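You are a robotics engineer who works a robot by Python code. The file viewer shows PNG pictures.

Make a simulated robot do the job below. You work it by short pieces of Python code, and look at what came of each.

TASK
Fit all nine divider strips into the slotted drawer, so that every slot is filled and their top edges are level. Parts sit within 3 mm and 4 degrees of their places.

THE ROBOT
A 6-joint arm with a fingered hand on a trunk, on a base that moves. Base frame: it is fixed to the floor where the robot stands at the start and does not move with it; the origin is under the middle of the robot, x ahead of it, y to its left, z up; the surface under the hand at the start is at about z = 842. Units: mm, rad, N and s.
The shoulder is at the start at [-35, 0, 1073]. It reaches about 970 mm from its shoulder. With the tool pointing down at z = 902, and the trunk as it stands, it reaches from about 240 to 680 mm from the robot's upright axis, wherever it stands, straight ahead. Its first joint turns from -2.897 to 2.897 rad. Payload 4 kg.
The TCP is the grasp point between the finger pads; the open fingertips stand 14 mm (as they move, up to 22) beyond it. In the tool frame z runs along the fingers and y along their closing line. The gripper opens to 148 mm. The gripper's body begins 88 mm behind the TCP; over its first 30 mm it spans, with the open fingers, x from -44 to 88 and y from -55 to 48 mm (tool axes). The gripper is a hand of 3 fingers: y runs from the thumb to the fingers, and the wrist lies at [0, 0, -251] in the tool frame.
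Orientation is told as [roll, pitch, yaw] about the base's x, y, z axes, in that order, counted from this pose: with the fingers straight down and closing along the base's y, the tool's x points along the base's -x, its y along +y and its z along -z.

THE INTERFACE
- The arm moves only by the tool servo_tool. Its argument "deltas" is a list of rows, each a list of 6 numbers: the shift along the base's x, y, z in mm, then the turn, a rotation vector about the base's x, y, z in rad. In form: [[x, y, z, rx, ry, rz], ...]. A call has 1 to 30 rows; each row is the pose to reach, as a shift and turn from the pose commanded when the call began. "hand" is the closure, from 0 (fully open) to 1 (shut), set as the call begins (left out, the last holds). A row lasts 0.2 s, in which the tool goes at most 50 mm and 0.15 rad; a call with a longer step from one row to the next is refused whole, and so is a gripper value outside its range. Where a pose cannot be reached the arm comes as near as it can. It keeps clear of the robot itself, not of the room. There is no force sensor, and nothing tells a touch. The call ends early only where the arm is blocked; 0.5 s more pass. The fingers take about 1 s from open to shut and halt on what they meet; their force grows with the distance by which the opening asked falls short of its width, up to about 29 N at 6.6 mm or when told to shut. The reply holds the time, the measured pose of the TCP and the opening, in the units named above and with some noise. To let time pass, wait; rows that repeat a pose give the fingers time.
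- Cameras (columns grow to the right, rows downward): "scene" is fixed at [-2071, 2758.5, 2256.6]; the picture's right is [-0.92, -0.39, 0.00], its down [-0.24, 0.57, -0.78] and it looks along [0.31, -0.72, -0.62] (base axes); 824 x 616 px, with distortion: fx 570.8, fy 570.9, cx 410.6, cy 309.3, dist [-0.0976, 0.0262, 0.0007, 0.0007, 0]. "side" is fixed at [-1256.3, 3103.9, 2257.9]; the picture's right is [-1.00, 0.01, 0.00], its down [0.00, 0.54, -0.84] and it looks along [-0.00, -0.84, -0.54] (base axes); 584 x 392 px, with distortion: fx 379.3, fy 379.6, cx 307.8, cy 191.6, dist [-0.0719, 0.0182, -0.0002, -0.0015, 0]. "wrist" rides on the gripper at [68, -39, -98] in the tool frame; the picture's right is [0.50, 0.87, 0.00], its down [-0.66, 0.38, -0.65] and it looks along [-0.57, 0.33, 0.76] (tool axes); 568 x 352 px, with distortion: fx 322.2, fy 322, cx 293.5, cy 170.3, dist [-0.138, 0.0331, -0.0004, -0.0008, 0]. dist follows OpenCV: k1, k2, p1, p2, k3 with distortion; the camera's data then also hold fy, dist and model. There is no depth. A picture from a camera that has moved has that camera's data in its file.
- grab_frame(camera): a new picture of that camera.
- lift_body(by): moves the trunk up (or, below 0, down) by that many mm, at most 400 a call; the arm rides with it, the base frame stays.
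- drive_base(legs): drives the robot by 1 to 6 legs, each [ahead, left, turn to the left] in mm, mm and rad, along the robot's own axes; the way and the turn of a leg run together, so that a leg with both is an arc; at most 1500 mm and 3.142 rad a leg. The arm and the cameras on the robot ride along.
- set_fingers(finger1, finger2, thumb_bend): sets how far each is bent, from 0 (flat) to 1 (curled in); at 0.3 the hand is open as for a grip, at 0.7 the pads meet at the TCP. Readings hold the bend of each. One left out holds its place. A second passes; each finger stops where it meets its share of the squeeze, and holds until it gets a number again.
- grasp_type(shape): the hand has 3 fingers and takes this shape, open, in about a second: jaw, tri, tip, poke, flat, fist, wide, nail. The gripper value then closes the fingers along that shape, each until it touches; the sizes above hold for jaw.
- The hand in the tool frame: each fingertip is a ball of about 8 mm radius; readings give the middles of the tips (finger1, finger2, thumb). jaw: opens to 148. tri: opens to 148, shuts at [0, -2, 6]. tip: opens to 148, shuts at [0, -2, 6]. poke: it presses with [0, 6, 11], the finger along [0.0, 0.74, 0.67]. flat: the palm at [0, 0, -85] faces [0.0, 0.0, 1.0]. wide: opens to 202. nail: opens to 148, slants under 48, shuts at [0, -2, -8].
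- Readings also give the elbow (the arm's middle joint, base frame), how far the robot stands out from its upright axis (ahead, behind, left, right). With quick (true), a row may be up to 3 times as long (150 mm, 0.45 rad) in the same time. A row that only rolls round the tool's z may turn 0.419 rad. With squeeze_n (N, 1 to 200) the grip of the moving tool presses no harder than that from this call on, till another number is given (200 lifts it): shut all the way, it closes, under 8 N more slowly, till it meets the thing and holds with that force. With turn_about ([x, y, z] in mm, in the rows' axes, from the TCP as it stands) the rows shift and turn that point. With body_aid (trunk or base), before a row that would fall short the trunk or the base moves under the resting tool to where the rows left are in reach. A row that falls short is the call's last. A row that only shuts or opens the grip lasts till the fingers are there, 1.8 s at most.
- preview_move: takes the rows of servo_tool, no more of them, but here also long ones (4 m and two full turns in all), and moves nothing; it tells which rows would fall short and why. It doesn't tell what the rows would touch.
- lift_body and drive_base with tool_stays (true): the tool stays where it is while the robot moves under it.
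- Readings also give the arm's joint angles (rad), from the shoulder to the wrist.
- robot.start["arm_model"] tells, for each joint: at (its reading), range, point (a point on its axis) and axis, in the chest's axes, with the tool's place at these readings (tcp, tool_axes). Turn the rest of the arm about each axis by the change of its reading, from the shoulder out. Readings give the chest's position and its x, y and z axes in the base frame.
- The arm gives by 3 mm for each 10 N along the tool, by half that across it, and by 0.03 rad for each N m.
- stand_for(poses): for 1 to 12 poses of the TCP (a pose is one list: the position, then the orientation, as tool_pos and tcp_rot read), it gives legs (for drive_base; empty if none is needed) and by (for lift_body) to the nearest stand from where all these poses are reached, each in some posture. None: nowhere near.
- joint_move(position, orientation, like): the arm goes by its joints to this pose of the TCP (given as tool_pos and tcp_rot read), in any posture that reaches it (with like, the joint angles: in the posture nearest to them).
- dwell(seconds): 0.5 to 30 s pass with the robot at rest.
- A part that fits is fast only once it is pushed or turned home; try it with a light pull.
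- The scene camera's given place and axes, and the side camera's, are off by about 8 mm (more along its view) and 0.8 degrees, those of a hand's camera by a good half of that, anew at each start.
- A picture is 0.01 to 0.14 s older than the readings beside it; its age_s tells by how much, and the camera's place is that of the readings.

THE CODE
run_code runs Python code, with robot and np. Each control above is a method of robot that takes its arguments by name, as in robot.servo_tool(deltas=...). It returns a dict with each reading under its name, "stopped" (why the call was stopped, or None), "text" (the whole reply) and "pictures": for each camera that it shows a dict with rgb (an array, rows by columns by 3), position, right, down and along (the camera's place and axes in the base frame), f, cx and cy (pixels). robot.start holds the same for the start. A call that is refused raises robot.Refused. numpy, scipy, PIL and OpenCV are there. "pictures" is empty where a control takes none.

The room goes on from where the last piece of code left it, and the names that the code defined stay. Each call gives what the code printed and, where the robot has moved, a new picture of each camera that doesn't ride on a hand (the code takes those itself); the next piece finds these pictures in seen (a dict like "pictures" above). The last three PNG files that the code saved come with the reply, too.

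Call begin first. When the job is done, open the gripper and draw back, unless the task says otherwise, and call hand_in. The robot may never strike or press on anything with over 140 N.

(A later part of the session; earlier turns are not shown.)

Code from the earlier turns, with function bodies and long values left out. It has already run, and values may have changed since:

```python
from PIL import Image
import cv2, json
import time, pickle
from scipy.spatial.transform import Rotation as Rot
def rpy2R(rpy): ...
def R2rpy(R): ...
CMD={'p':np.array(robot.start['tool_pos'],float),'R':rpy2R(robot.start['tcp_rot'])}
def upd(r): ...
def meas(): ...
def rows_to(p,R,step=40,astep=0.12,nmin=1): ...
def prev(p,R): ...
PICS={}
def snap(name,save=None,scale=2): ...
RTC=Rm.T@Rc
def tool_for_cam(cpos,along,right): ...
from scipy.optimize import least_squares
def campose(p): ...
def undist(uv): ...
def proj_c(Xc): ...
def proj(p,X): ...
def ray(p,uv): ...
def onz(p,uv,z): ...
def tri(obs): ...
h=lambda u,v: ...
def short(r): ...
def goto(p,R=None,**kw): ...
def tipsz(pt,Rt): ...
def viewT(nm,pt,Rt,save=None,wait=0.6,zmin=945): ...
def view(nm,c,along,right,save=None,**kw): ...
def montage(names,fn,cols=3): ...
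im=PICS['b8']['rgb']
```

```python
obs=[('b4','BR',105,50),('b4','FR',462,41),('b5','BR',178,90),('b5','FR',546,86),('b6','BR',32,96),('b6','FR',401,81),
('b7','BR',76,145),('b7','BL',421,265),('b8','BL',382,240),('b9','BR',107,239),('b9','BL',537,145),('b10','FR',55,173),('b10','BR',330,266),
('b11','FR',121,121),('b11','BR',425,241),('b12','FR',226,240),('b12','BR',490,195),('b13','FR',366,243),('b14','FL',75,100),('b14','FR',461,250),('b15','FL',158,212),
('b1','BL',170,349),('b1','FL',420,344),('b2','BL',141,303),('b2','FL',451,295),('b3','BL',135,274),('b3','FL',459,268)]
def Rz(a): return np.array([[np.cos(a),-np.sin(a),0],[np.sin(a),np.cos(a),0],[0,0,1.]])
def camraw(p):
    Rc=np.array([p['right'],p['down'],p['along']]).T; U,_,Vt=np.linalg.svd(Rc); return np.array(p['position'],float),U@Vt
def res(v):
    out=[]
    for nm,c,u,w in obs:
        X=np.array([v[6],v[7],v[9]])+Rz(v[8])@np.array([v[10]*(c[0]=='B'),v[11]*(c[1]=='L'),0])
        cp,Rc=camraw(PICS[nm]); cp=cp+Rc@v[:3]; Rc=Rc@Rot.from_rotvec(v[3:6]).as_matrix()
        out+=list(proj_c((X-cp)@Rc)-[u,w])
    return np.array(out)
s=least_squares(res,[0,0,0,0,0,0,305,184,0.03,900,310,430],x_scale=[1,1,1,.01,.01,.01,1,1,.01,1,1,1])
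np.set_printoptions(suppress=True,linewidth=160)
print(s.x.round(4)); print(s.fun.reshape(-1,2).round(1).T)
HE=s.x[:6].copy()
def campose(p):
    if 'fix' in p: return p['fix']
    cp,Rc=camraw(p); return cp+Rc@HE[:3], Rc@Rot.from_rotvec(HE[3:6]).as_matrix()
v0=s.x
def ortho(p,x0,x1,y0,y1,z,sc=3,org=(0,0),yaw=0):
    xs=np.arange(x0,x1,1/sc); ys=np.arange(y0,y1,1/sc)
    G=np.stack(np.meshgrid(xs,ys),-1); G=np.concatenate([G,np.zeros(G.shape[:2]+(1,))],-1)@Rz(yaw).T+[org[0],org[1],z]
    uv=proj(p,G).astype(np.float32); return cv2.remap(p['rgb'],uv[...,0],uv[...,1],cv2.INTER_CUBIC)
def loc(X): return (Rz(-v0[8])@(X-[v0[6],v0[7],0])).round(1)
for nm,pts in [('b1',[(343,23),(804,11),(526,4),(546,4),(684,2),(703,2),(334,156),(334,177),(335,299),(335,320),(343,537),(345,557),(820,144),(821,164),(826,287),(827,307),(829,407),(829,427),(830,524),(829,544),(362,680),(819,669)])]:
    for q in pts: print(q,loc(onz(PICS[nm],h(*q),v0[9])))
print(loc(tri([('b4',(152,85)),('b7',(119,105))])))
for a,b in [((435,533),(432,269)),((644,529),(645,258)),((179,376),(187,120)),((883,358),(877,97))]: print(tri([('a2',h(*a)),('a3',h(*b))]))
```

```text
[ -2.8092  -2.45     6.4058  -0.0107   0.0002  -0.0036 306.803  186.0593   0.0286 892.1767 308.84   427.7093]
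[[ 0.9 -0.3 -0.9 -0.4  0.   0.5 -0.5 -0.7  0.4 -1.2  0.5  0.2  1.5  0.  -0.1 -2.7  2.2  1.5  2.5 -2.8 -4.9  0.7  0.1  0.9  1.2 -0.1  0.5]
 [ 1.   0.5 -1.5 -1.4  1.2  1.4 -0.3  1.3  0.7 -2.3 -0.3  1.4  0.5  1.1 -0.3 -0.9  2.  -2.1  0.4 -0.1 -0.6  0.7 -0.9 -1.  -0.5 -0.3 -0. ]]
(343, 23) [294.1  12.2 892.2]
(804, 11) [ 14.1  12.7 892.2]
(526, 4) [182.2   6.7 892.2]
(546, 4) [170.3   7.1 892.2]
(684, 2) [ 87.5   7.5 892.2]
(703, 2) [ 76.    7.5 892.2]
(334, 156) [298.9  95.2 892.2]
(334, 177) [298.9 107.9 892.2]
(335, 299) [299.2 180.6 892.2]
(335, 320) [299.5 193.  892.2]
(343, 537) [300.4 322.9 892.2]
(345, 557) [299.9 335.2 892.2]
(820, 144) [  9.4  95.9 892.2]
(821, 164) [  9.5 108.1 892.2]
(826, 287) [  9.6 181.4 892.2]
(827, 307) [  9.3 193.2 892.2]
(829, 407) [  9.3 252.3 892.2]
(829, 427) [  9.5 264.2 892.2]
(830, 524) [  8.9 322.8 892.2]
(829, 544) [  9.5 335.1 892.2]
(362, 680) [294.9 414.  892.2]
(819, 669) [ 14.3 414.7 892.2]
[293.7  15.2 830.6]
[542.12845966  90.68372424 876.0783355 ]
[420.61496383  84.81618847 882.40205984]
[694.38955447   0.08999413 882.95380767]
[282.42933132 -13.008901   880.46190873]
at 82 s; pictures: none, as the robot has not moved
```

```python
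src=r'''
from scipy.spatial import cKDTree
from scipy.ndimage import map_coordinates, gaussian_filter
def poly_edges(pts,z,closed=True):
    n=len(pts); return [[[*pts[i],z],[*pts[(i+1)%n],z]] for i in range(n if closed else n-1)]
def drawer_geom(P):
    W,L,t,tf,sw,sd,zt,zf=[P[k] for k in ['W','L','t','tf','sw','sd','zt','zf']]
    xs=[P['xs1'],P['xs2']]; yf=[P['ys%d'%i] for i in (1,2,3,4)]; yb=[P['yb1'],P['ys2'],P['ys4']]
    a=sw/2; inner=[(0,0)]
    for x in xs: inner+=[(x-a,0),(x-a,-sd),(x+a,-sd),(x+a,0)]
    inner+=[(W,0)]
    for y in yb: inner+=[(W,y-a),(W+sd,y-a),(W+sd,y+a),(W,y+a)]
    inner+=[(W,L)]
    for x in xs[::-1]: inner+=[(x+a,L),(x+a,L+sd),(x-a,L+sd),(x-a,L)]
    inner+=[(0,L)]
    for y in yf[::-1]: inner+=[(0,y+a),(-sd,y+a),(-sd,y-a),(0,y-a)]
    E=poly_edges(inner,zt); w=[1]*len(E)
    o=poly_edges([(-tf,-t),(W+t,-t),(W+t,L+t),(-tf,L+t)],zt); E+=o; w+=[1,1,1,.5]
    f=poly_edges(inner,zf); E+=f; w+=[.4]*len(f)
    for (x,y) in inner:
        face=(x in (0,W)) != (y in (0,L)) and 0<=x<=W and 0<=y<=L
        E.append([[x,y,zf],[x,y,zt]]); w.append(1 if face else 0.0)
    B=[[[-tf,-t,zf-8],[W+t,-sd,zt]],[[-tf,L+sd,zf-8],[W+t,L+t,zt]],[[-tf,-t,zf-8],[-sd,L+t,zt]],[[W+sd,-t,zf-8],[W+t,L+t,zt]],
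       [[-tf-18,-t-12,zf-8],[-tf-.5,L+t+12,zt+8]]]
    def segs(c,lo,hi):
        e=[lo]+[v for q in c for v in (q-a,q+a)]+[hi]; return [(e[i],e[i+1]) for i in range(0,len(e),2)]
    for u,v in segs(xs,-sd,W+sd): B+=[[[u,-sd,zf],[v,0,zt]],[[u,L,zf],[v,L+sd,zt]]]
    for u,v in segs(yb,-sd,L+sd): B+=[[[W,u,zf],[W+sd,v,zt]]]
    for u,v in segs(yf,-sd,L+sd): B+=[[[-sd,u,zf],[0,v,zt]]]
    R=Rot.from_rotvec([P.get('drx',0),P.get('dry',0),0]).as_matrix()@Rz(P['dyaw'])
    E=np.array(E,float);B=np.array(B,float);E[...,2]-=zt;B[...,2]-=zt
    return dict(name='D',R=R,t=np.array([P['dx'],P['dy'],zt]),E=E,B=B,w=np.array(w))
def world_edges(objs):
    return np.concatenate([o['E']@o['R'].T+o['t'] for o in objs])
def visible(X,c,objs,eps=0.25):
    ok=np.ones(len(X),bool)
    for o in objs:
        Xl=(X-o['t'])@o['R']; cl=(c-o['t'])@o['R']; d=cl-Xl; d=np.where(np.abs(d)<1e-9,1e-9,d)
        for b in o['B']:
            t1=(b[0]+eps-Xl)/d; t2=(b[1]-eps-Xl)/d
            tn=np.minimum(t1,t2).max(1); tx=np.maximum(t1,t2).min(1)
            ok&=~((tn<tx)&(tx>0)&(tn<1))
    return ok
def prep(p):
    if 'f32' not in p:
        p['f32']=np.stack([gaussian_filter(p['rgb'][...,i].astype(np.float32),0.6) for i in range(3)],-1)
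        if 'mask' not in p:
            rgb=cv2.GaussianBlur(p['rgb'],(0,0),1).astype(int)
            bad=((rgb[...,2]>rgb[...,0]+6)).astype(np.uint8)
            m=np.zeros(bad.shape,np.uint8)
            for pl in p.get('polys',WIDEPOLY): cv2.fillPoly(m,[np.array(pl,np.int32)],1)
            p['mask']=m>0
    return p['f32']
WIDEPOLY=[[(0,122),(22,135),(24,182),(62,222),(138,352),(0,352)],[(274,352),(274,310),(288,294),(312,294),(324,310),(324,352)],[(568,200),(535,265),(505,320),(490,352),(568,352)]]
def measure(p,pose,objs,win,sep=3.0,thr=3.0,step=3.0):
    c,Rc=pose; EW=world_edges(objs); w=np.concatenate([o['w'] for o in objs])
    img=prep(p)
    ei=[];ss=[]
    for i,e in enumerate(EW):
        Ln=np.linalg.norm(e[1]-e[0]); n=max(2,int(Ln/0.7))
        ei.append(np.full(n,i)); ss.append((np.arange(n)+.5)/n)
    ei=np.concatenate(ei);ss=np.concatenate(ss)
    X=EW[ei,0]+(EW[ei,1]-EW[ei,0])*ss[:,None]; Xc=(X-c)@Rc
    ok=(Xc[:,2]>30)&(np.abs(Xc[:,0])<1.25*Xc[:,2])&(np.abs(Xc[:,1])<.8*Xc[:,2]); ei,ss,X,Xc=ei[ok],ss[ok],X[ok],Xc[ok]
    uv=proj_c(Xc); ok=(uv[:,0]>4)&(uv[:,0]<563)&(uv[:,1]>4)&(uv[:,1]<347); ei,ss,X,uv=ei[ok],ss[ok],X[ok],uv[ok]
    ok=visible(X,c,objs); ei,ss,X,uv=ei[ok],ss[ok],X[ok],uv[ok]
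    alluv=uv.copy(); allei=ei.copy()
    if len(ei)<2: return None
    T=cKDTree(uv); pr=T.query_pairs(sep,output_type='ndarray'); pr=pr[ei[pr[:,0]]!=ei[pr[:,1]]]
    ok=np.ones(len(ei),bool); ok[pr.ravel()]=False; ok&=w[ei]>0
    ok&=~p['mask'][uv[:,1].round().astype(int),uv[:,0].round().astype(int)]
    ei,ss,X,uv=ei[ok],ss[ok],X[ok],uv[ok]
    keep=[];last=None
    for k in range(len(ei)):
        if last is None or ei[k]!=ei[last] or np.hypot(*(uv[k]-uv[last]))>=step: keep.append(k); last=k
    ei,ss,X,uv=ei[keep],ss[keep],X[keep],uv[keep]
    if len(ei)<2: return None
    d=EW[ei,1]-EW[ei,0]; d/=np.linalg.norm(d,axis=1)[:,None]
    tg=proj_c((X+.5*d-c)@Rc)-uv; tg/=np.linalg.norm(tg,axis=1)[:,None]+1e-9; nr=np.stack([-tg[:,1],tg[:,0]],1)
    o=np.arange(-win-1,win+1.01,0.25); prof=0
    for a in (-1,0,1):
        q=(uv[:,None]+a*tg[:,None]+o[None,:,None]*nr[:,None]).astype(np.float32)
        prof=prof+np.stack([map_coordinates(p['spl'][i] if 'spl' in p else img[...,i],[q[...,1],q[...,0]],order=1,mode='nearest') for i in range(3)],-1)/3
    g=(prof[:,6:]-prof[:,:-6])/1.5; og=o[3:-3]; gm=np.sqrt((g**2).mean(-1))
    gs=gm*np.exp(-.5*(og/(win*1.2))**2); gs[:,:1]=0; gs[:,-1:]=0
    ismax=np.zeros_like(gm,bool); ismax[:,1:-1]=(gm[:,1:-1]>=gm[:,:-2])&(gm[:,1:-1]>=gm[:,2:])
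    k=(gs*ismax).argmax(1); n=np.arange(len(k)); ok=ismax[n,k]&(gm[n,k]>thr)
    k=np.clip(k,1,len(og)-2); k2=np.clip(k,2,len(og)-3)
    y0,y1,y2=gm[n,k2-2],gm[n,k2],gm[n,k2+2]; den=y0-2*y1+y2
    off=og[k2]+np.clip(np.where(den<-1e-6,.5*(y0-y2)/np.where(den<-1e-6,den,-1),0),-1,1)*.5
    sg=np.sign(g[n,k].sum(-1)); wt=w[ei]*np.clip(gm[n,k]/10,0.3,1)
    return dict(ei=ei[ok],s=ss[ok],uv=(uv+nr*off[:,None])[ok],n=nr[ok],sg=sg[ok],w=wt[ok],off=off[ok],alluv=alluv,allei=allei,ntry=len(ok))
def pose_of(p,P,dev):
    cp,Rc=camraw(p); he=np.array([P['he%d'%i] for i in range(6)])
    c=cp+Rc@he[:3]; R=Rc@Rot.from_rotvec(he[3:]).as_matrix()
    piv=c+R@np.array([0,0,100.])
    D=Rot.from_rotvec(dev[3:]).as_matrix()
    return piv+D@(c-piv)+dev[:3], D@R
def resid(M,EW,pose,P):
    X=EW[M['ei'],0]+(EW[M['ei'],1]-EW[M['ei'],0])*M['s'][:,None]
    uv=proj_c((X-pose[0])@pose[1]); uv=(uv-[293.5,170.3])*(1+P.get('fs',0))+[293.5,170.3]
    return ((uv-M['uv'])*M['n']).sum(1)-P['bias']*M['sg']
def is_ang(k): return any(s in k for s in ('yaw','rx','ry','he3','he4','he5','fs'))
def fit(names,P,free,build,DEV,wins,sig=(1.0,0.002),prior={},spx=0.5,verbose=True,iters=3,**mk):
    P0=dict(P)
    for win in wins:
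        objs=build(P); Ms={}
        for nm in names:
            DEV.setdefault(nm,np.zeros(6))
            M=measure(PICS[nm],pose_of(PICS[nm],P,DEV[nm]),objs(nm) if callable(objs) else objs,win,**mk)
            if M is not None and len(M['ei'])>3: Ms[nm]=M
        nms=list(Ms); nf=len(free); N=nf+6*len(nms)
        def allres(P,dd=0):
            objs=build(P); EW=None if callable(objs) else world_edges(objs)
            return [resid(Ms[nm],EW if EW is not None else world_edges(objs(nm)),pose_of(PICS[nm],P,DEV[nm]+dd),P) for nm in nms]
        for it in range(iters):
            r0=allres(P); Jg=[]
            for k in free:
                hh=1e-5 if is_ang(k) else 1e-3; Q=dict(P); Q[k]+=hh
                Jg.append([(a-b)/hh for a,b in zip(allres(Q),r0)])
            for j in range(6):
                hh=1e-3 if j<3 else 1e-5; dd=np.zeros(6); dd[j]=hh
                Jg.append([(a-b)/hh for a,b in zip(allres(P,dd),r0)])
            H=np.zeros((N,N)); g=np.zeros(N); sc=max(0.3,win/5)
            for i,nm in enumerate(nms):
                J=np.stack([c[i] for c in Jg],1); w=Ms[nm]['w']**2/(1+(r0[i]/sc)**2)/spx**2
                idx=np.r_[np.arange(nf),nf+6*i+np.arange(6)]
                H[np.ix_(idx,idx)]+=J.T@(J*w[:,None]); g[idx]+=J.T@(w*r0[i])
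                pw=1/np.array([sig[0]]*3+[sig[1]]*3)**2; ii=idx[nf:]; H[ii,ii]+=pw; g[ii]+=pw*DEV[nm]
            for j,k in enumerate(free):
                s0=prior.get(k,0.1 if is_ang(k) else 20.); mu=P0[k]
                if isinstance(s0,tuple): mu,s0=s0
                H[j,j]+=1/s0**2; g[j]+=(P[k]-mu)/s0**2
            dx=-np.linalg.solve(H,g)
            for j,k in enumerate(free): P[k]+=dx[j]
            for i,nm in enumerate(nms): DEV[nm]=DEV[nm]+dx[nf+6*i:nf+6*i+6]
        r0=allres(P); a=np.concatenate(r0)
        if verbose: print('win',win,'n',len(a),'med|r|',np.median(np.abs(a)).round(3),'>1px',(np.abs(a)>1).mean().round(3))
    sd=np.sqrt(np.diag(np.linalg.inv(H)))
    return dict(M=Ms,r=dict(zip(nms,r0)),sd=dict(zip(free,sd[:nf])))
def overlay(nm,pose,objs,sc=2,M=None,crop=None):
    p=PICS[nm]; im=cv2.resize(p['rgb'],None,fx=sc,fy=sc,interpolation=cv2.INTER_CUBIC)
    M2=measure(p,pose,objs,2)
    if M2 is not None:
        for u in M2['alluv'][::2]:
            x,y=((u+.5)*sc-.5).round().astype(int); im[y,x]=(255,0,0)
    if M is not None:
        for u in M['uv']:
            x,y=((u+.5)*sc-.5).round().astype(int); im[max(y,0):y+1,max(x,0):x+1]=(0,0,255)
    if crop: im=im[crop[2]*sc:crop[3]*sc,crop[0]*sc:crop[1]*sc]
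    return im
'''
open('fitlib.py','w').write(src); exec(src)
o=np.array([v0[6],v0[7],0])+Rz(v0[8])@[14.2,12.5,0]
P=dict(dx=o[0],dy=o[1],dyaw=v0[8],zt=v0[9],zf=843.,W=280.4,L=402,t=13,tf=14,sw=12.2,sd=5,xs1=67.6,xs2=162,ys1=89.3,yb1=89.3,ys2=174.5,ys3=245.8,ys4=316.5,bias=0.,fs=0.,drx=0.,dry=0.)
for i in range(6): P['he%d'%i]=HE[i]
DEV={}
bn=['b%d'%i for i in range(1,17)]
t0=time.time()
out=fit(bn,P,['dx','dy','dyaw','zt','zf','W','L','t','tf','sw','xs1','xs2','ys1','yb1','ys2','ys3','ys4']+['he%d'%i for i in range(6)],lambda P:[drawer_geom(P)],DEV,[6,4,3,2])
print(time.time()-t0)
print({k:round(float(v),4) for k,v in P.items()})
for nm in bn: print(nm,DEV[nm][:3].round(2),DEV[nm][3:].round(4),np.median(np.abs(out['r'][nm])).round(2),len(out['r'][nm]))
Image.fromarray(np.vstack([np.hstack([overlay(n,pose_of(PICS[n],P,DEV[n]),[drawer_geom(P)]) for n in r]) for r in (['b1','b8'],['b14','b11'])])).save('o.png')
```

```text
win 6 n 9883 med|r| 0.144 >1px 0.217
win 4 n 9983 med|r| 0.14 >1px 0.209
win 3 n 9852 med|r| 0.139 >1px 0.218
win 2 n 9262 med|r| 0.106 >1px 0.07
10.565495729446411
{'dx': 319.6176, 'dy': 199.7344, 'dyaw': 0.0284, 'zt': 893.2174, 'zf': 827.5245, 'W': 281.8843, 'L': 402.568, 't': 13.6297, 'tf': 13.7927, 'sw': 13.1263, 'sd': 5.0, 'xs1': 68.559, 'xs2': 162.9233, 'ys1': 90.7997, 'yb1': 90.8724, 'ys2': 176.1676, 'ys3': 246.4078, 'ys4': 316.6699, 'bias': 0.0, 'fs': 0.0, 'drx': 0.0, 'dry': 0.0, 'he0': -3.5199, 'he1': -0.3072, 'he2': 5.1765, 'he3': -0.0066, 'he4': 0.0055, 'he5': -0.0022}
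b1 [0.28 0.59 0.43] [ 0.0021 -0.0016  0.002 ] 0.07 768
b2 [-0.42  0.43  0.69] [-0.0008  0.0003 -0.0007] 0.08 706
b3 [-0.07  1.   -0.05] [ 0.0007 -0.0005 -0.0002] 0.07 654
b4 [ 0.3   0.17 -0.83] [-0.0014  0.0014 -0.0001] 0.09 789
b5 [-0.03 -1.97  0.16] [-0.0012 -0.0021  0.0016] 0.14 627
b6 [0.04 0.78 1.  ] [-0.0001  0.0013 -0.0005] 0.17 577
b7 [-0.56 -0.5   0.46] [ 0.0006  0.0009 -0.    ] 0.14 520
b8 [ 0.24  0.37 -1.32] [ 0.0025 -0.001   0.0005] 0.11 485
b9 [-0.1   0.79 -1.01] [0.0021 0.0008 0.0003] 0.11 473
b10 [-0.08 -0.64  0.47] [ 0.0006 -0.0001  0.0011] 0.16 597
b11 [-0.02  0.33 -0.5 ] [-0.0019  0.0009 -0.0013] 0.07 448
b12 [-0.48 -1.72  0.35] [0.     0.0001 0.0021] 0.11 583
b13 [-0.09  0.23 -0.49] [-0.0013  0.0007 -0.0006] 0.15 546
b14 [ 1.12 -0.44  0.23] [ 0.0003  0.0009 -0.0017] 0.14 493
b15 [0.56 0.15 0.73] [-0.0006 -0.0024 -0.001 ] 0.15 526
b16 [-0.69  0.43 -0.29] [ 0.0003  0.0008 -0.0002] 0.06 470
at 82 s; pictures: none, as the robot has not moved
```

View /workdir/runs/start0/o.png

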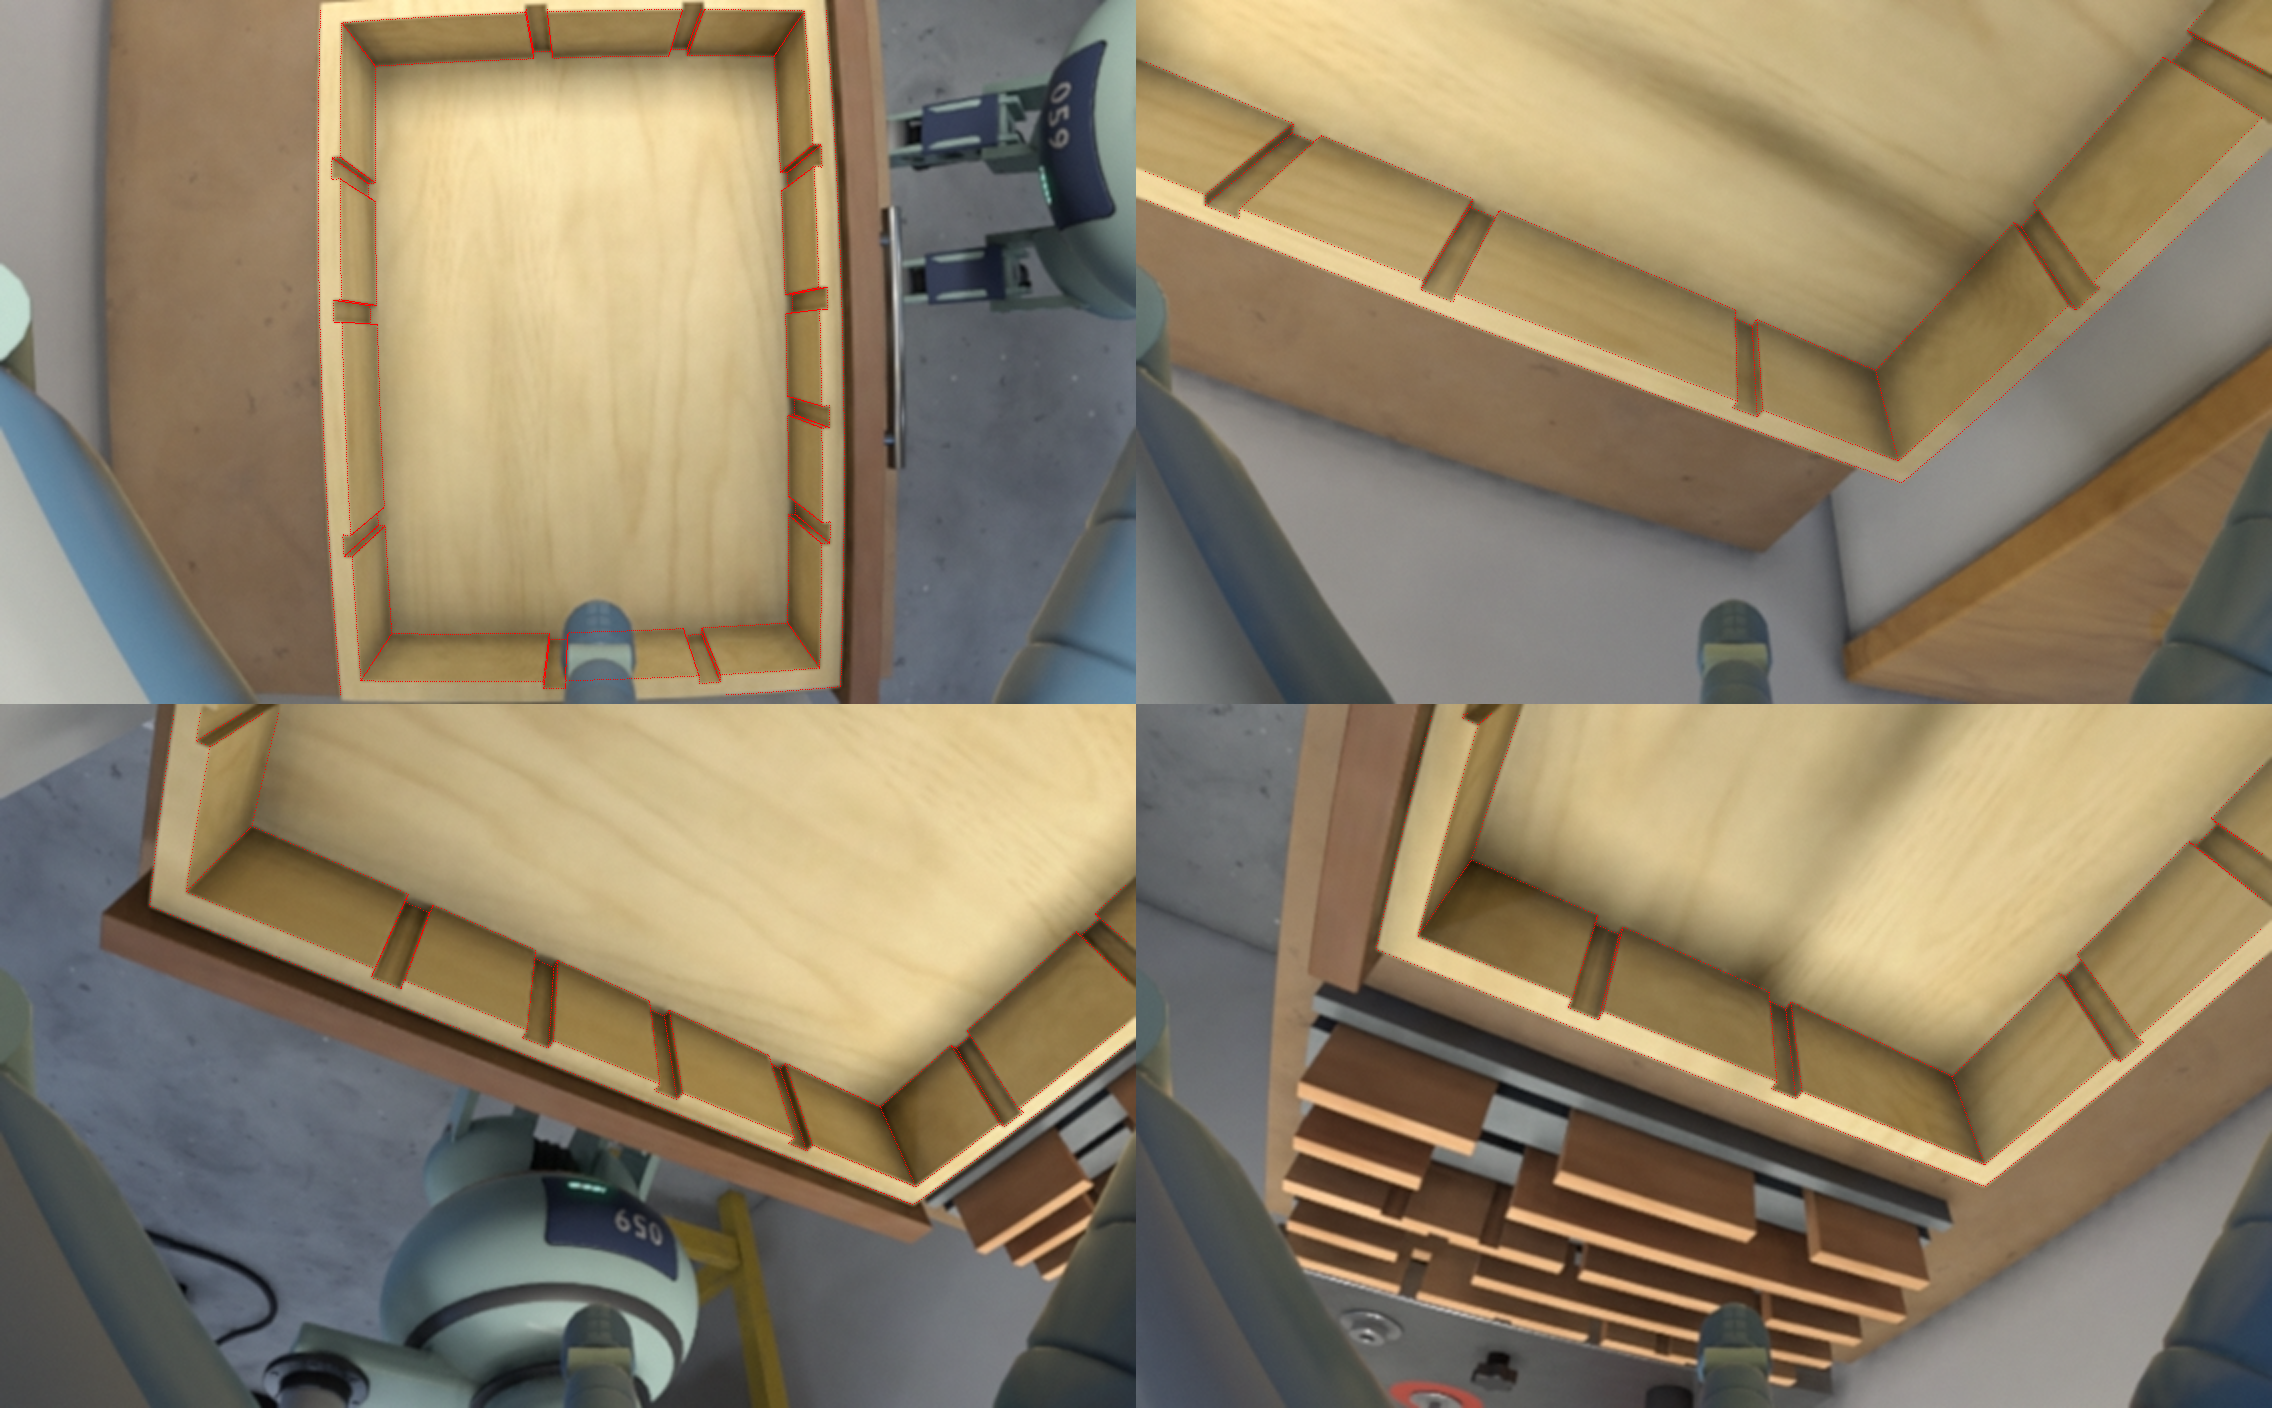

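```python
HE=np.array([P['he%d'%i] for i in range(6)])
print(tri([('c7',(231,272)),('c10',(117,546-352)),('c12',(803-568,278))]))
print(tri([('c7',(365,268)),('c10',(262,542-352)),('c12',(927-568,276))]))
im=ortho(PICS['c7'],270,710,-125,110,882,3)
for x in range(280,710,20): cv2.line(im,((x-270)*3,0),((x-270)*3,12),(255,0,0),1); cv2.putText(im,str(x),((x-270)*3-12,24),0,0.4,(255,0,0),1)
for y in range(-120,110,20): cv2.line(im,(0,(y+125)*3),(12,(y+125)*3),(255,0,0),1); cv2.putText(im,str(y),(14,(y+125)*3+4),0,0.4,(255,0,0),1)
Image.fromarray(im).save('o.png')
```

```text
[536.34158322  88.37318256 889.2909681 ]
[418.08920444  84.45141081 889.57198976]
at 82 s; pictures: o.png
```

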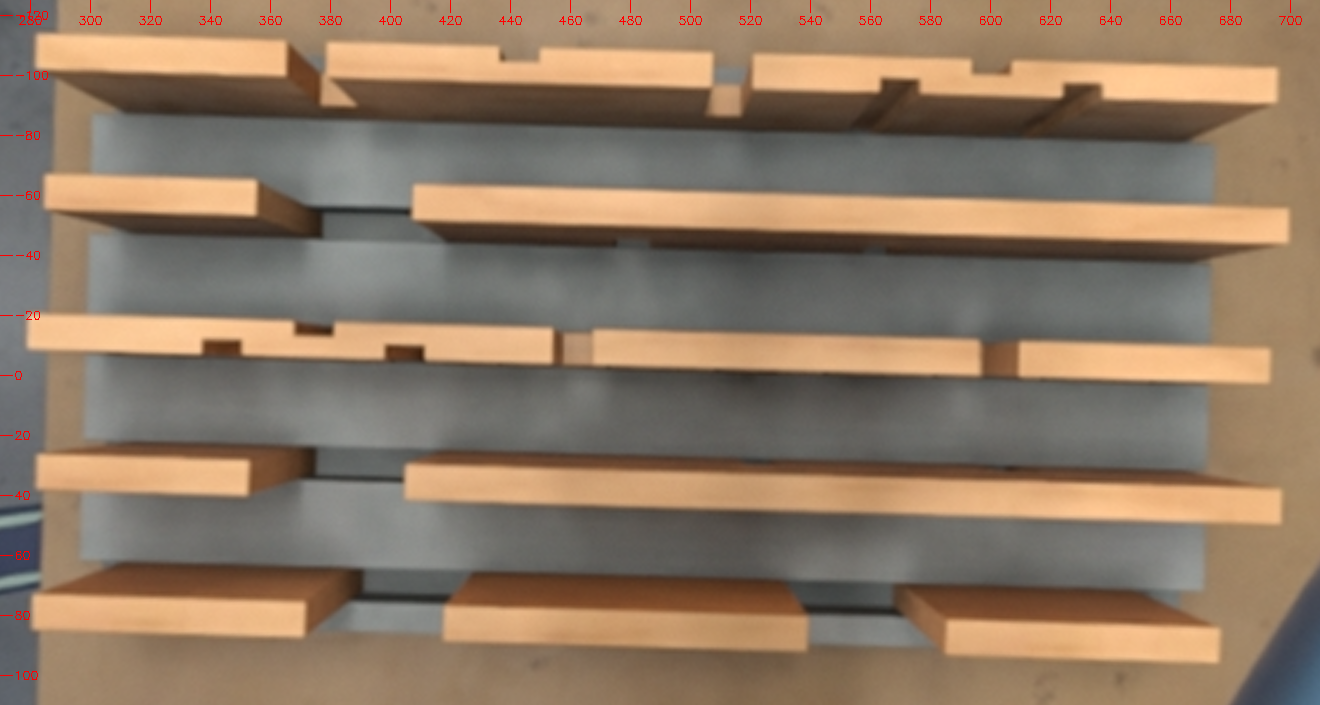

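View /workdir/runs/start0/o.png

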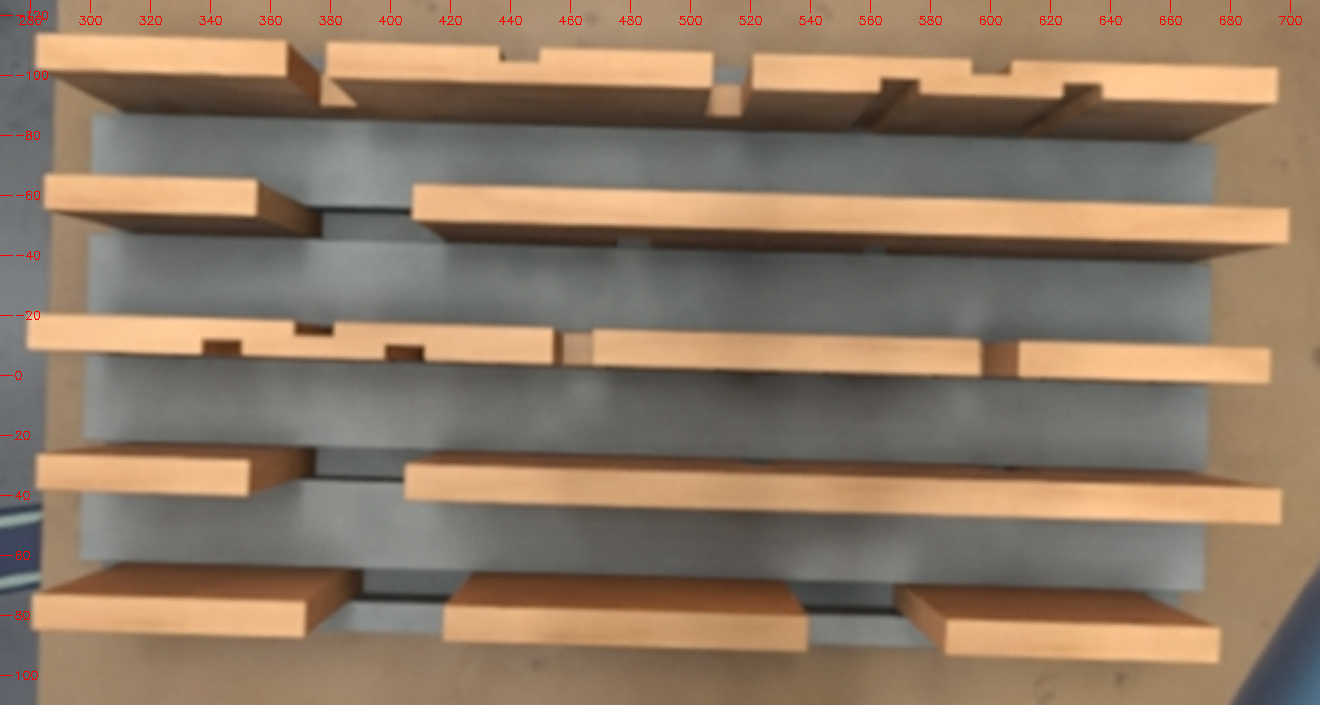

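```python
src2=r'''
SPEC={'A':dict(L='LA',top=['An1','An2'],gp=['Ag1','Ag2'],gm=['Ag3','Ag4']),
      'B':dict(L='LA',top=['Bn1','Bn2'],gp=['Bg1','Bg2'],gm=['Bg3']),
      'M2':dict(L='LM',bot=['M2n1','M2n2']),'M4':dict(L='LM',bot=['M4n1','M4n2']),
      'S2':dict(L='LS'),'S4':dict(L='LS'),'Ta':dict(L='LT'),'U':dict(L='LU'),'Tb':dict(L='LT')}
def strip_shape(P,k):
    sp=SPEC[k]; a=P[sp['L']]/2; b=P['T']/2; H=P['H']; n=P['nw']/2; g=P['gw']/2; gd=P['gd']; nd=P['nd']
    top=sorted(P[q] for q in sp.get('top',[])); bot=sorted(P[q] for q in sp.get('bot',[]))
    gp=sorted(P[q] for q in sp.get('gp',[])); gm=sorted(P[q] for q in sp.get('gm',[]))
    E=[];w=[];B=[]
    e=[-a]+[v for q in top for v in (q-n,q+n)]+[a]
    for i in range(0,len(e),2):
        u,v=e[i],e[i+1]; pl=[(u,-b)]
        for q in gm:
            if u<q<v: pl+=[(q-g,-b),(q-g,-b+gd),(q+g,-b+gd),(q+g,-b)]
        pl+=[(v,-b),(v,b)]
        for q in gp[::-1]:
            if u<q<v: pl+=[(q+g,b),(q+g,b-gd),(q-g,b-gd),(q-g,b)]
        pl+=[(u,b)]
        ee=poly_edges(pl,0); E+=ee; w+=[1]*len(ee)
        for x,y in pl:
            E.append([[x,y,0],[x,y,-H if (abs(x)==a or x not in (u,v)) else -nd]]); w.append(0.7 if abs(y)==b else 0)
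    for q in top:
        ee=poly_edges([(q-n,-b),(q+n,-b),(q+n,b),(q-n,b)],-nd); E+=ee; w+=[.7]*4
    zb=-H+P['nb']
    for q in bot:
        ee=poly_edges([(q-n,-b),(q+n,-b),(q+n,b),(q-n,b)],zb); E+=ee; w+=[.7]*4
        for x in (q-n,q+n):
            for y in (-b,b): E.append([[x,y,zb],[x,y,-H]]); w.append(.7)
    e=[-a]+[v for q in bot for v in (q-n,q+n)]+[a]
    for i in range(0,len(e),2):
        E+=poly_edges([(e[i],-b),(e[i+1],-b),(e[i+1],b),(e[i],b)],-H); w+=[.7]*4
    cuts=[(q-n,q+n,'t') for q in top]+[(q-n,q+n,'b') for q in bot]+[(q-g,q+g,'p') for q in gp]+[(q-g,q+g,'m') for q in gm]
    cuts.sort(); x=-a
    for u,v,c in cuts:
        B.append([[x,-b,-H],[u,b,0]]); x=v
        B.append({'t':[[u-.6,-b,-H],[v+.6,b,-nd]],'b':[[u-.6,-b,zb],[v+.6,b,0]],'p':[[u-.6,-b,-H],[v+.6,b-gd,0]],'m':[[u-.6,-b+gd,-H],[v+.6,b,0]]}[c])
    B.append([[x,-b,-H],[a,b,0]])
    return np.array(E,float),np.array(B,float),np.array(w,float)
def strip_pose(P,k):
    return np.array([P[k+'_x'],P[k+'_y'],P[k+'_z']]), Rz(P[k+'_yaw'])@Rot.from_rotvec([P[k+'_rx'],P[k+'_ry'],0]).as_matrix()
def strip_geom(P,k,pose=None):
    E,B,w=strip_shape(P,k); t,R=pose if pose is not None else strip_pose(P,k)
    return dict(name=k,R=R,t=t,E=E,B=B,w=w)
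def rack_geom(P):
    B=[];E=[]
    ys=[-95+47*i for i in range(5)]
    e=[-95-18]+[v for q in ys for v in (q-6.3,q+6.3)]+[93+18]
    for i in range(0,len(e),2):
        B.append([[-211,e[i],-22],[211,e[i+1],0]]); E+=poly_edges([(-211,e[i]),(211,e[i]),(211,e[i+1]),(-211,e[i+1])],0)
    B.append([[-211,-113,-22],[211,111,-14]])
    return dict(name='rack',R=Rz(P['ryaw']),t=np.array([P['r_x'],P['r_y'],P['r_z']]),E=np.array(E,float),B=np.array(B,float),w=np.zeros(len(E)))
ALL=list(SPEC)
def build_all(P): return [drawer_geom(P),rack_geom(P)]+[strip_geom(P,k) for k in ALL]
'''
open('fitlib2.py','w').write(src2); exec(src2)
cc=campose(PICS['c7'])[0]; fz=(cc[2]-888)/(cc[2]-882)
def px(u,v): return cc[:2]+(np.array([270+u/3,-125+v/3])-cc[:2])*fz
ends={'A':((36,51),(1277,85)),'B':((27,332),(1270,366)),'M2':((413,202),(1289,226)),'M4':((405,481),(1281,506)),'S2':((45,191),(257,197)),'S4':((37,471),(249,477)),'Ta':((33,612),(306,619)),'U':((444,623),(808,633)),'Tb':((945,637),(1220,645))}
for k,(a,b) in ends.items():
    a,b=px(*a),px(*b); c=(a+b)/2; print(k,c.round(1),np.linalg.norm(b-a).round(1))
    P.update({k+'_x':c[0],k+'_y':c[1],k+'_z':888.,k+'_yaw':0.028,k+'_rx':0.,k+'_ry':0.}); P[SPEC[k]['L']]=np.linalg.norm(b-a)
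for q,u in dict(An1=307,An2=732,Ag1=900,Ag2=1082,Ag3=519,Ag4=992).items(): P[q]=px(u,60)[0]-P['A_x']
for q,u in dict(Bn1=573,Bn2=1000,Bg1=222,Bg2=405,Bg3=314).items(): P[q]=px(u,60)[0]-P['B_x']
P.update(M2n1=-141+68.5,M2n2=-141+163,M4n1=141-163,M4n2=141-68.5,T=12.,H=60.,nw=13.,gw=13.,gd=4.,nd=30.,nb=30.,ryaw=0.028,r_x=486.,r_y=-7.,r_z=842.)
cn=['c%d'%i for i in range(1,13)]
for nm in cn: DEV[nm]=np.zeros(6)
free=[k+s for k in ALL for s in ('_x','_y','_z','_yaw')]+['LA','LM','LS','LT','LU','T']
t0=time.time()
out=fit(['c7','c8','c9','c10','c11','c12','c2','c4'],P,free,build_all,DEV,[5,4,3,2],prior={k+'_yaw':0.005 for k in ALL},iters=2)
print(time.time()-t0)
print({k:round(float(P[k]),4) for k in free})
Image.fromarray(np.vstack([np.hstack([overlay(n,pose_of(PICS[n],P,DEV[n]),build_all(P)) for n in r]) for r in (['c7','c2'],['c6','c12'])])).save('o.png')
```

```text
A [ 488.7 -100.2] 405.0
B [486.1  -8.5] 405.7
M2 [552.2 -52.5] 285.9
M4 [549.5  38.6] 285.9
S2 [323.8 -59.1] 69.2
S4 [321.2  32.3] 69.2
Ta [329.8  78.4] 89.1
U [478.8  82.5] 118.8
Tb [627.7  86.8] 89.8
win 5 n 8123 med|r| 0.09 >1px 0.045
win 4 n 8234 med|r| 0.086 >1px 0.044
win 3 n 8202 med|r| 0.084 >1px 0.03
win 2 n 8155 med|r| 0.083 >1px 0.019
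12.67501187324524
{'A_x': 488.6128, 'A_y': -102.507, 'A_z': 887.4402, 'A_yaw': 0.029, 'B_x': 485.8822, 'B_y': -11.1201, 'B_z': 887.1113, 'B_yaw': 0.0289, 'M2_x': 552.0873, 'M2_y': -54.9802, 'M2_z': 887.1551, 'M2_yaw': 0.029, 'M4_x': 549.3798, 'M4_y': 36.4921, 'M4_z': 887.1404, 'M4_yaw': 0.0289, 'S2_x': 323.2345, 'S2_y': -61.6129, 'S2_z': 887.1193, 'S2_yaw': 0.0298, 'S4_x': 320.5429, 'S4_y': 29.9029, 'S4_z': 887.1184, 'S4_yaw': 0.0311, 'Ta_x': 329.0489, 'Ta_y': 75.9366, 'Ta_z': 887.1092, 'Ta_yaw': 0.0309, 'U_x': 478.4398, 'U_y': 80.2554, 'U_z': 887.0468, 'U_yaw': 0.0301, 'Tb_x': 627.828, 'Tb_y': 84.5678, 'Tb_z': 886.9969, 'Tb_yaw': 0.0301, 'LA': 405.6266, 'LM': 286.2715, 'LS': 69.2404, 'LT': 89.2865, 'LU': 119.0891, 'T': 11.751}
at 82 s; pictures: none, as the robot has not moved
```

View /workdir/runs/start0/o.png

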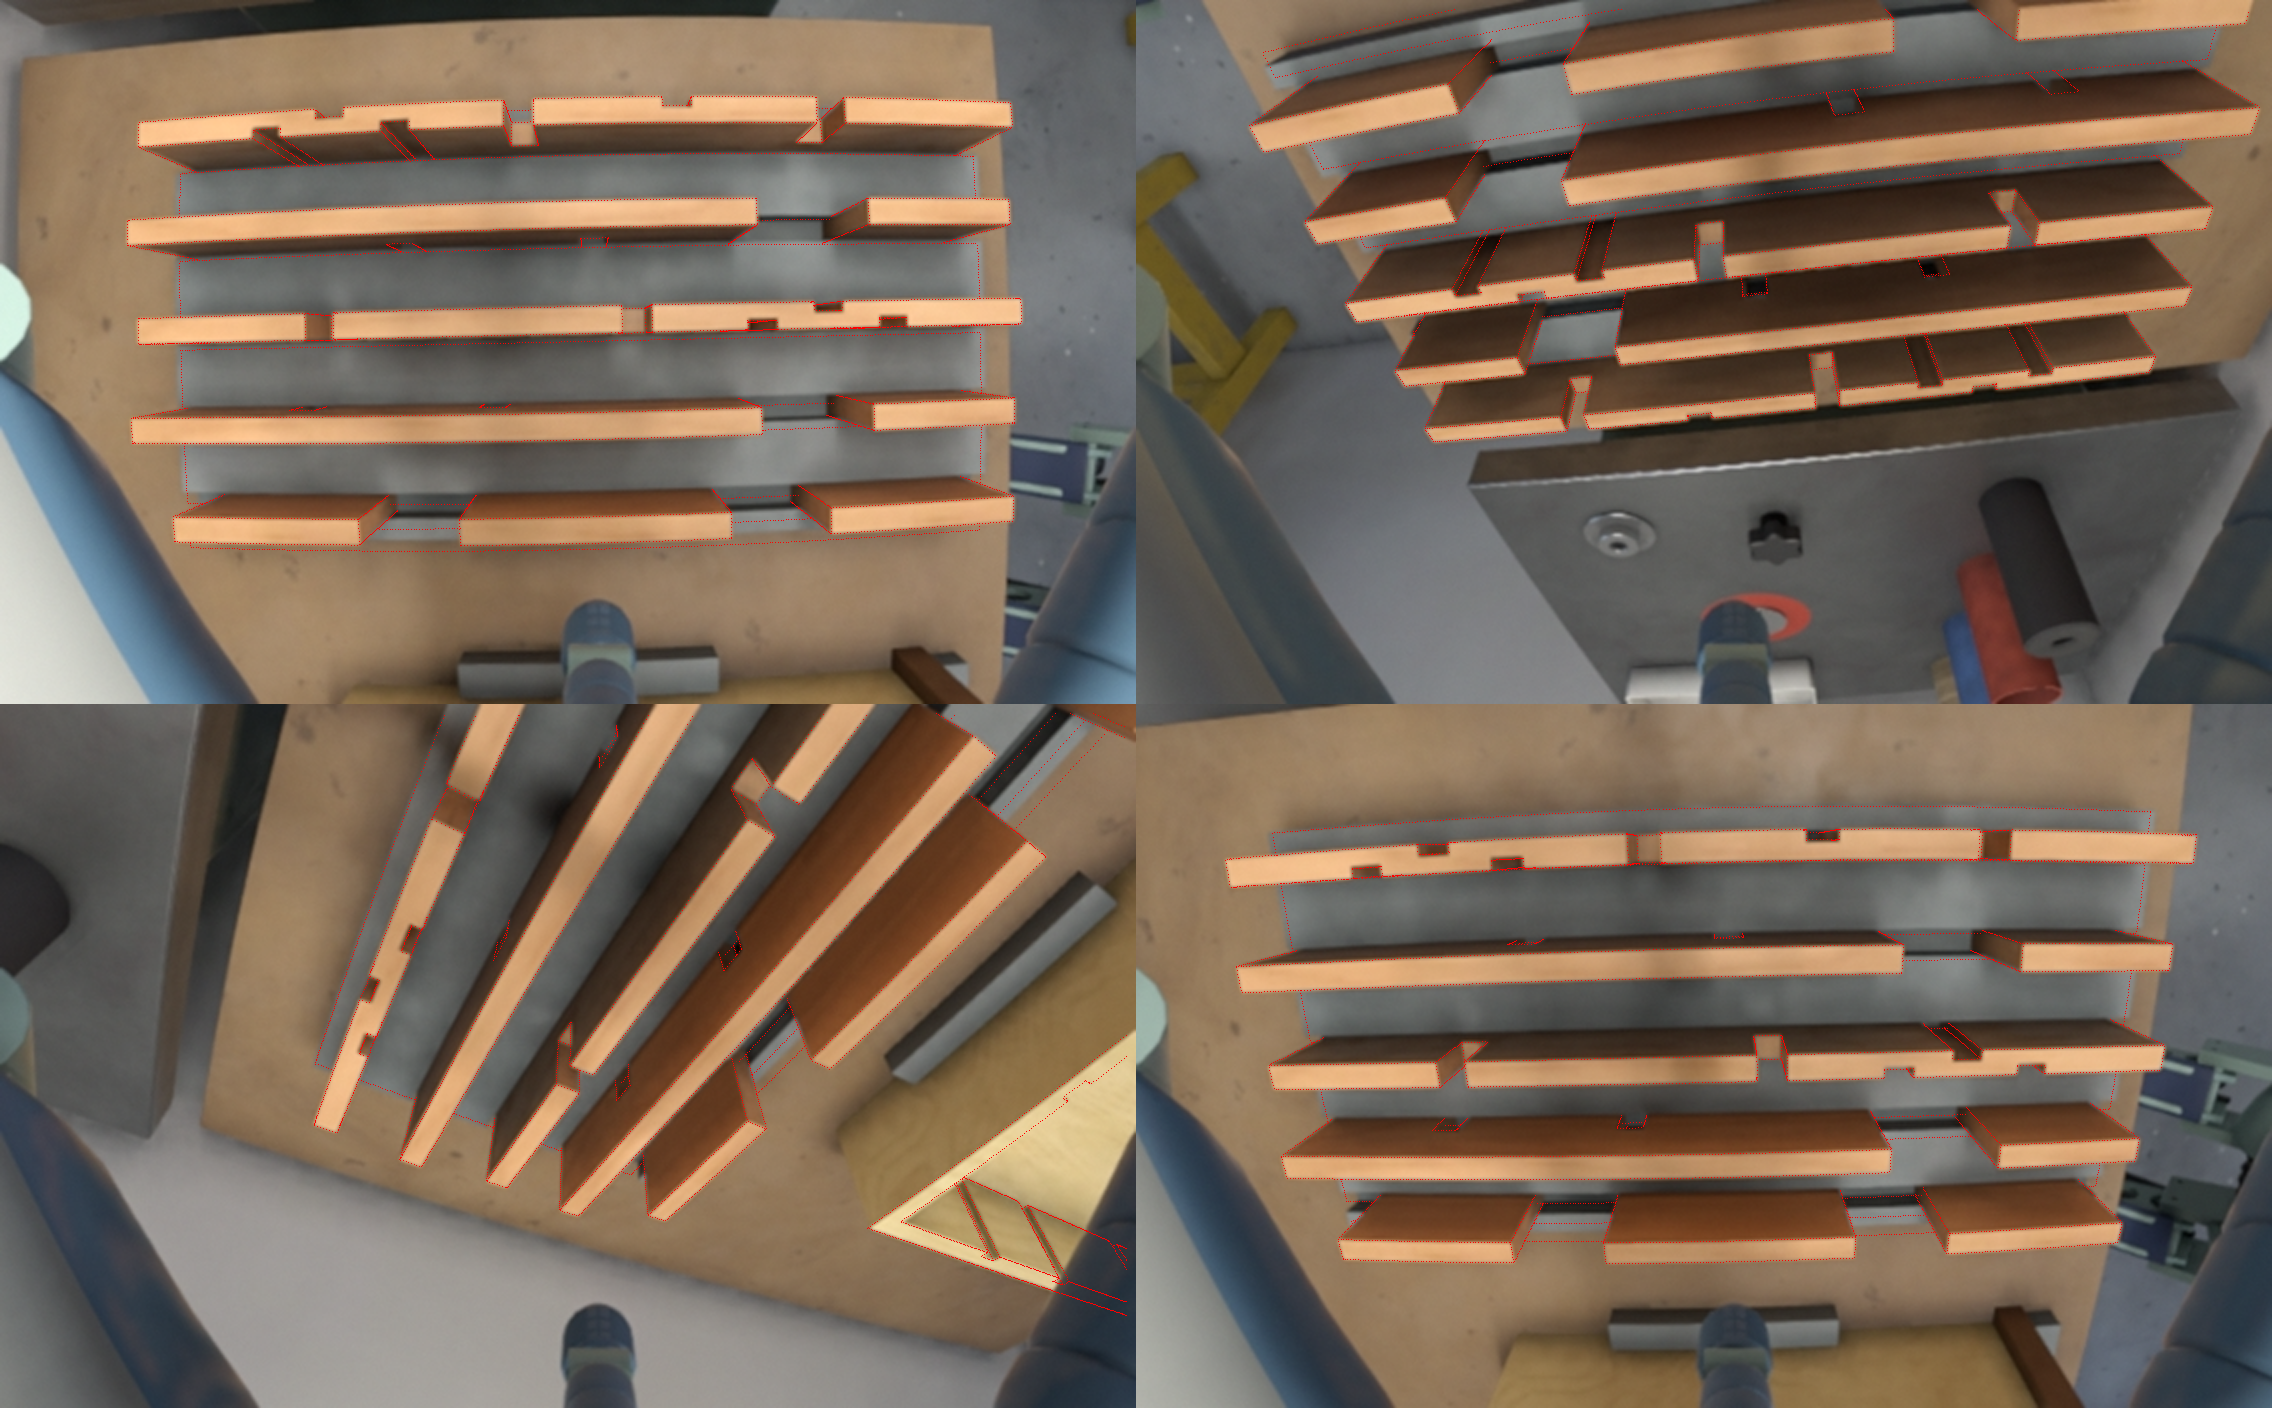

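```python
P.update(r_y=-11.1)
def rack_geom(P):
    B=[];E=[]
    ys=[45.7*(i-2) for i in range(5)]
    e=[ys[0]-18]+[v for q in ys for v in (q-6.3,q+6.3)]+[ys[-1]+18]
    for i in range(0,len(e),2):
        B.append([[-213,e[i],-22],[213,e[i+1],0]]); E+=poly_edges([(-213,e[i]),(213,e[i]),(213,e[i+1]),(-213,e[i+1])],0)
    B.append([[-213,e[0],-22],[213,e[-1],-14]])
    return dict(name='rack',R=Rz(P['ryaw']),t=np.array([P['r_x'],P['r_y'],P['r_z']]),E=np.array(E,float),B=np.array(B,float),w=np.zeros(len(E)))
dfree=['dx','dy','dyaw','zt','zf','W','L','t','tf','sw','sd','xs1','xs2','ys1','yb1','ys2','ys3','ys4']
sfree=[k+s for k in ALL for s in ('_x','_y','_z','_yaw','_rx')]+['LA','LM','LS','LT','LU','T','An1','An2','Ag1','Ag2','Ag3','Ag4','Bn1','Bn2','Bg1','Bg2','Bg3','M2n1','M2n2','M4n1','M4n2','nw','gw','gd','nd','nb']
free=dfree+sfree+['he%d'%i for i in range(6)]+['bias']
t0=time.time()
out=fit(bn+cn,P,free,build_all,DEV,[3,2],prior={k+'_rx':(0,0.01) for k in ALL},iters=2,sig=(0.8,0.0013))
print(time.time()-t0)
print({k:round(float(P[k]),4 if is_ang(k) else 2) for k in free})
print({k:round(float(out['sd'][k]),4) for k in free if k.startswith('he') or k in('dx','dy','zt','L','W','bias')})
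for nm in bn+cn: print(nm,DEV[nm][:3].round(2),DEV[nm][3:].round(4),np.median(np.abs(out['r'][nm])).round(2),len(out['r'][nm]))
pickle.dump((P,DEV),open('P.pkl','wb'))
```

```text
win 3 n 24378 med|r| 0.083 >1px 0.014
win 2 n 24956 med|r| 0.079 >1px 0.007
24.065618991851807
{'dx': 320.25, 'dy': 200.75, 'dyaw': 0.0281, 'zt': 895.31, 'zf': 828.97, 'W': 280.54, 'L': 400.67, 't': 12.94, 'tf': 13.12, 'sw': 13.73, 'sd': 4.85, 'xs1': 68.24, 'xs2': 162.18, 'ys1': 90.32, 'yb1': 90.42, 'ys2': 175.32, 'ys3': 245.31, 'ys4': 315.22, 'A_x': 489.03, 'A_y': -101.47, 'A_z': 886.97, 'A_yaw': 0.0278, 'A_rx': -0.0039, 'B_x': 486.41, 'B_y': -9.45, 'B_z': 887.01, 'B_yaw': 0.0279, 'B_rx': -0.0077, 'M2_x': 552.85, 'M2_y': -53.66, 'M2_z': 886.97, 'M2_yaw': 0.0279, 'M2_rx': -0.0154, 'M4_x': 550.2, 'M4_y': 38.37, 'M4_z': 887.07, 'M4_yaw': 0.0279, 'M4_rx': -0.0133, 'S2_x': 322.75, 'S2_y': -60.03, 'S2_z': 887.04, 'S2_yaw': 0.0275, 'S2_rx': -0.0103, 'S4_x': 320.21, 'S4_y': 31.98, 'S4_z': 887.13, 'S4_yaw': 0.0301, 'S4_rx': -0.0106, 'Ta_x': 328.9, 'Ta_y': 78.21, 'Ta_z': 887.11, 'Ta_yaw': 0.03, 'Ta_rx': -0.0143, 'U_x': 478.8, 'U_y': 82.38, 'U_z': 887.08, 'U_yaw': 0.0294, 'U_rx': -0.0217, 'Tb_x': 628.87, 'Tb_y': 86.58, 'Tb_z': 887.1, 'Tb_yaw': 0.0291, 'Tb_rx': -0.008, 'LA': 407.94, 'LM': 287.68, 'LS': 69.44, 'LT': 89.58, 'LU': 119.38, 'T': 11.34, 'An1': -115.07, 'An2': 25.04, 'Ag1': 80.11, 'Ag2': 139.65, 'Ag3': -44.0, 'Ag4': 109.46, 'Bn1': -25.01, 'Bn2': 115.09, 'Bg1': -140.02, 'Bg2': -80.06, 'Bg3': -110.04, 'M2n1': -72.11, 'M2n2': 22.12, 'M4n1': -22.24, 'M4n2': 71.68, 'nw': 13.46, 'gw': 13.81, 'gd': 4.89, 'nd': 30.63, 'nb': 31.04, 'he0': -3.53, 'he1': 0.16, 'he2': 4.76, 'he3': -0.0067, 'he4': 0.0053, 'he5': -0.0018, 'bias': 0.29}
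{'dx': 0.1969, 'dy': 0.2368, 'zt': 0.6219, 'W': 0.2325, 'L': 0.3329, 'he0': 0.1807, 'he1': 0.3258, 'he2': 0.5548, 'he3': 0.0003, 'he4': 0.0004, 'he5': 0.0006, 'bias': 0.0097}
b1 [ 0.47  0.28 -0.37] [ 0.0016 -0.0009  0.0019] 0.11 763
b2 [-0.44 -0.49  0.3 ] [-0.001   0.0003 -0.0007] 0.09 694
b3 [ 0.01  0.64 -0.09] [ 0.0008 -0.0002  0.    ] 0.08 746
b4 [ 0.21  0.21 -0.95] [-0.0012  0.0013  0.    ] 0.08 793
b5 [-0.22 -1.68 -0.09] [-0.0013 -0.0005  0.0016] 0.09 643
b6 [0.04 1.13 0.72] [-0.0004 -0.0001  0.    ] 0.13 605
b7 [-0.34  0.16  0.4 ] [0.0006 0.0003 0.0001] 0.09 637
b8 [ 0.32  0.61 -1.11] [ 0.0014 -0.0011 -0.    ] 0.1 617
b9 [ 0.03  0.74 -0.94] [ 0.0014  0.0002 -0.0002] 0.09 635
b10 [ 0.3  -0.71  0.55] [0.0001 0.0003 0.0011] 0.09 1038
b11 [ 0.18  0.29 -0.61] [-0.001  -0.0007  0.0002] 0.09 1177
b12 [-0.39 -1.79  0.17] [-0.001   0.0001  0.0023] 0.07 1144
b13 [-0.26  0.08 -0.41] [-0.0008  0.0004 -0.0005] 0.09 896
b14 [ 1.06 -0.62  0.01] [-0.0011  0.001  -0.0005] 0.07 630
b15 [ 0.6  -0.01  0.73] [-0.0005 -0.0017 -0.0008] 0.11 619
b16 [-0.53  0.34 -0.37] [ 0.0017  0.0016 -0.0006] 0.08 1208
c1 [0.08 0.17 0.78] [-0.      0.0009  0.0015] 0.06 826
c2 [-0.37 -0.56  0.19] [ 0.0014 -0.0002  0.0003] 0.08 1157
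c3 [-1.06 -0.42 -0.23] [ 0.0022  0.0002 -0.0003] 0.08 1090
c4 [-1.09  1.28  0.43] [-0.0006 -0.0007 -0.0002] 0.07 891
c5 [-0.46 -0.89 -0.7 ] [-0.0008 -0.001  -0.    ] 0.06 1047
c6 [0.28 0.84 0.34] [0.0012 0.0003 0.0009] 0.06 853
c7 [ 0.37 -0.92  0.66] [-0.0013  0.0004  0.0006] 0.07 1066
c8 [ 0.33  0.45 -0.27] [-0.0009 -0.0001 -0.0017] 0.07 1080
c9 [-0.24  0.39  0.9 ] [ 0.0009 -0.0006  0.0008] 0.07 974
c10 [-0.45  1.22  0.27] [ 0.0011 -0.0008 -0.0015] 0.07 985
c11 [0.5  0.04 0.18] [ 0.     -0.001  -0.0023] 0.07 1002
c12 [ 1.06 -0.82 -0.49] [-0.0004 -0.0015 -0.0007] 0.08 1140
at 82 s; pictures: none, as the robot has not moved
```

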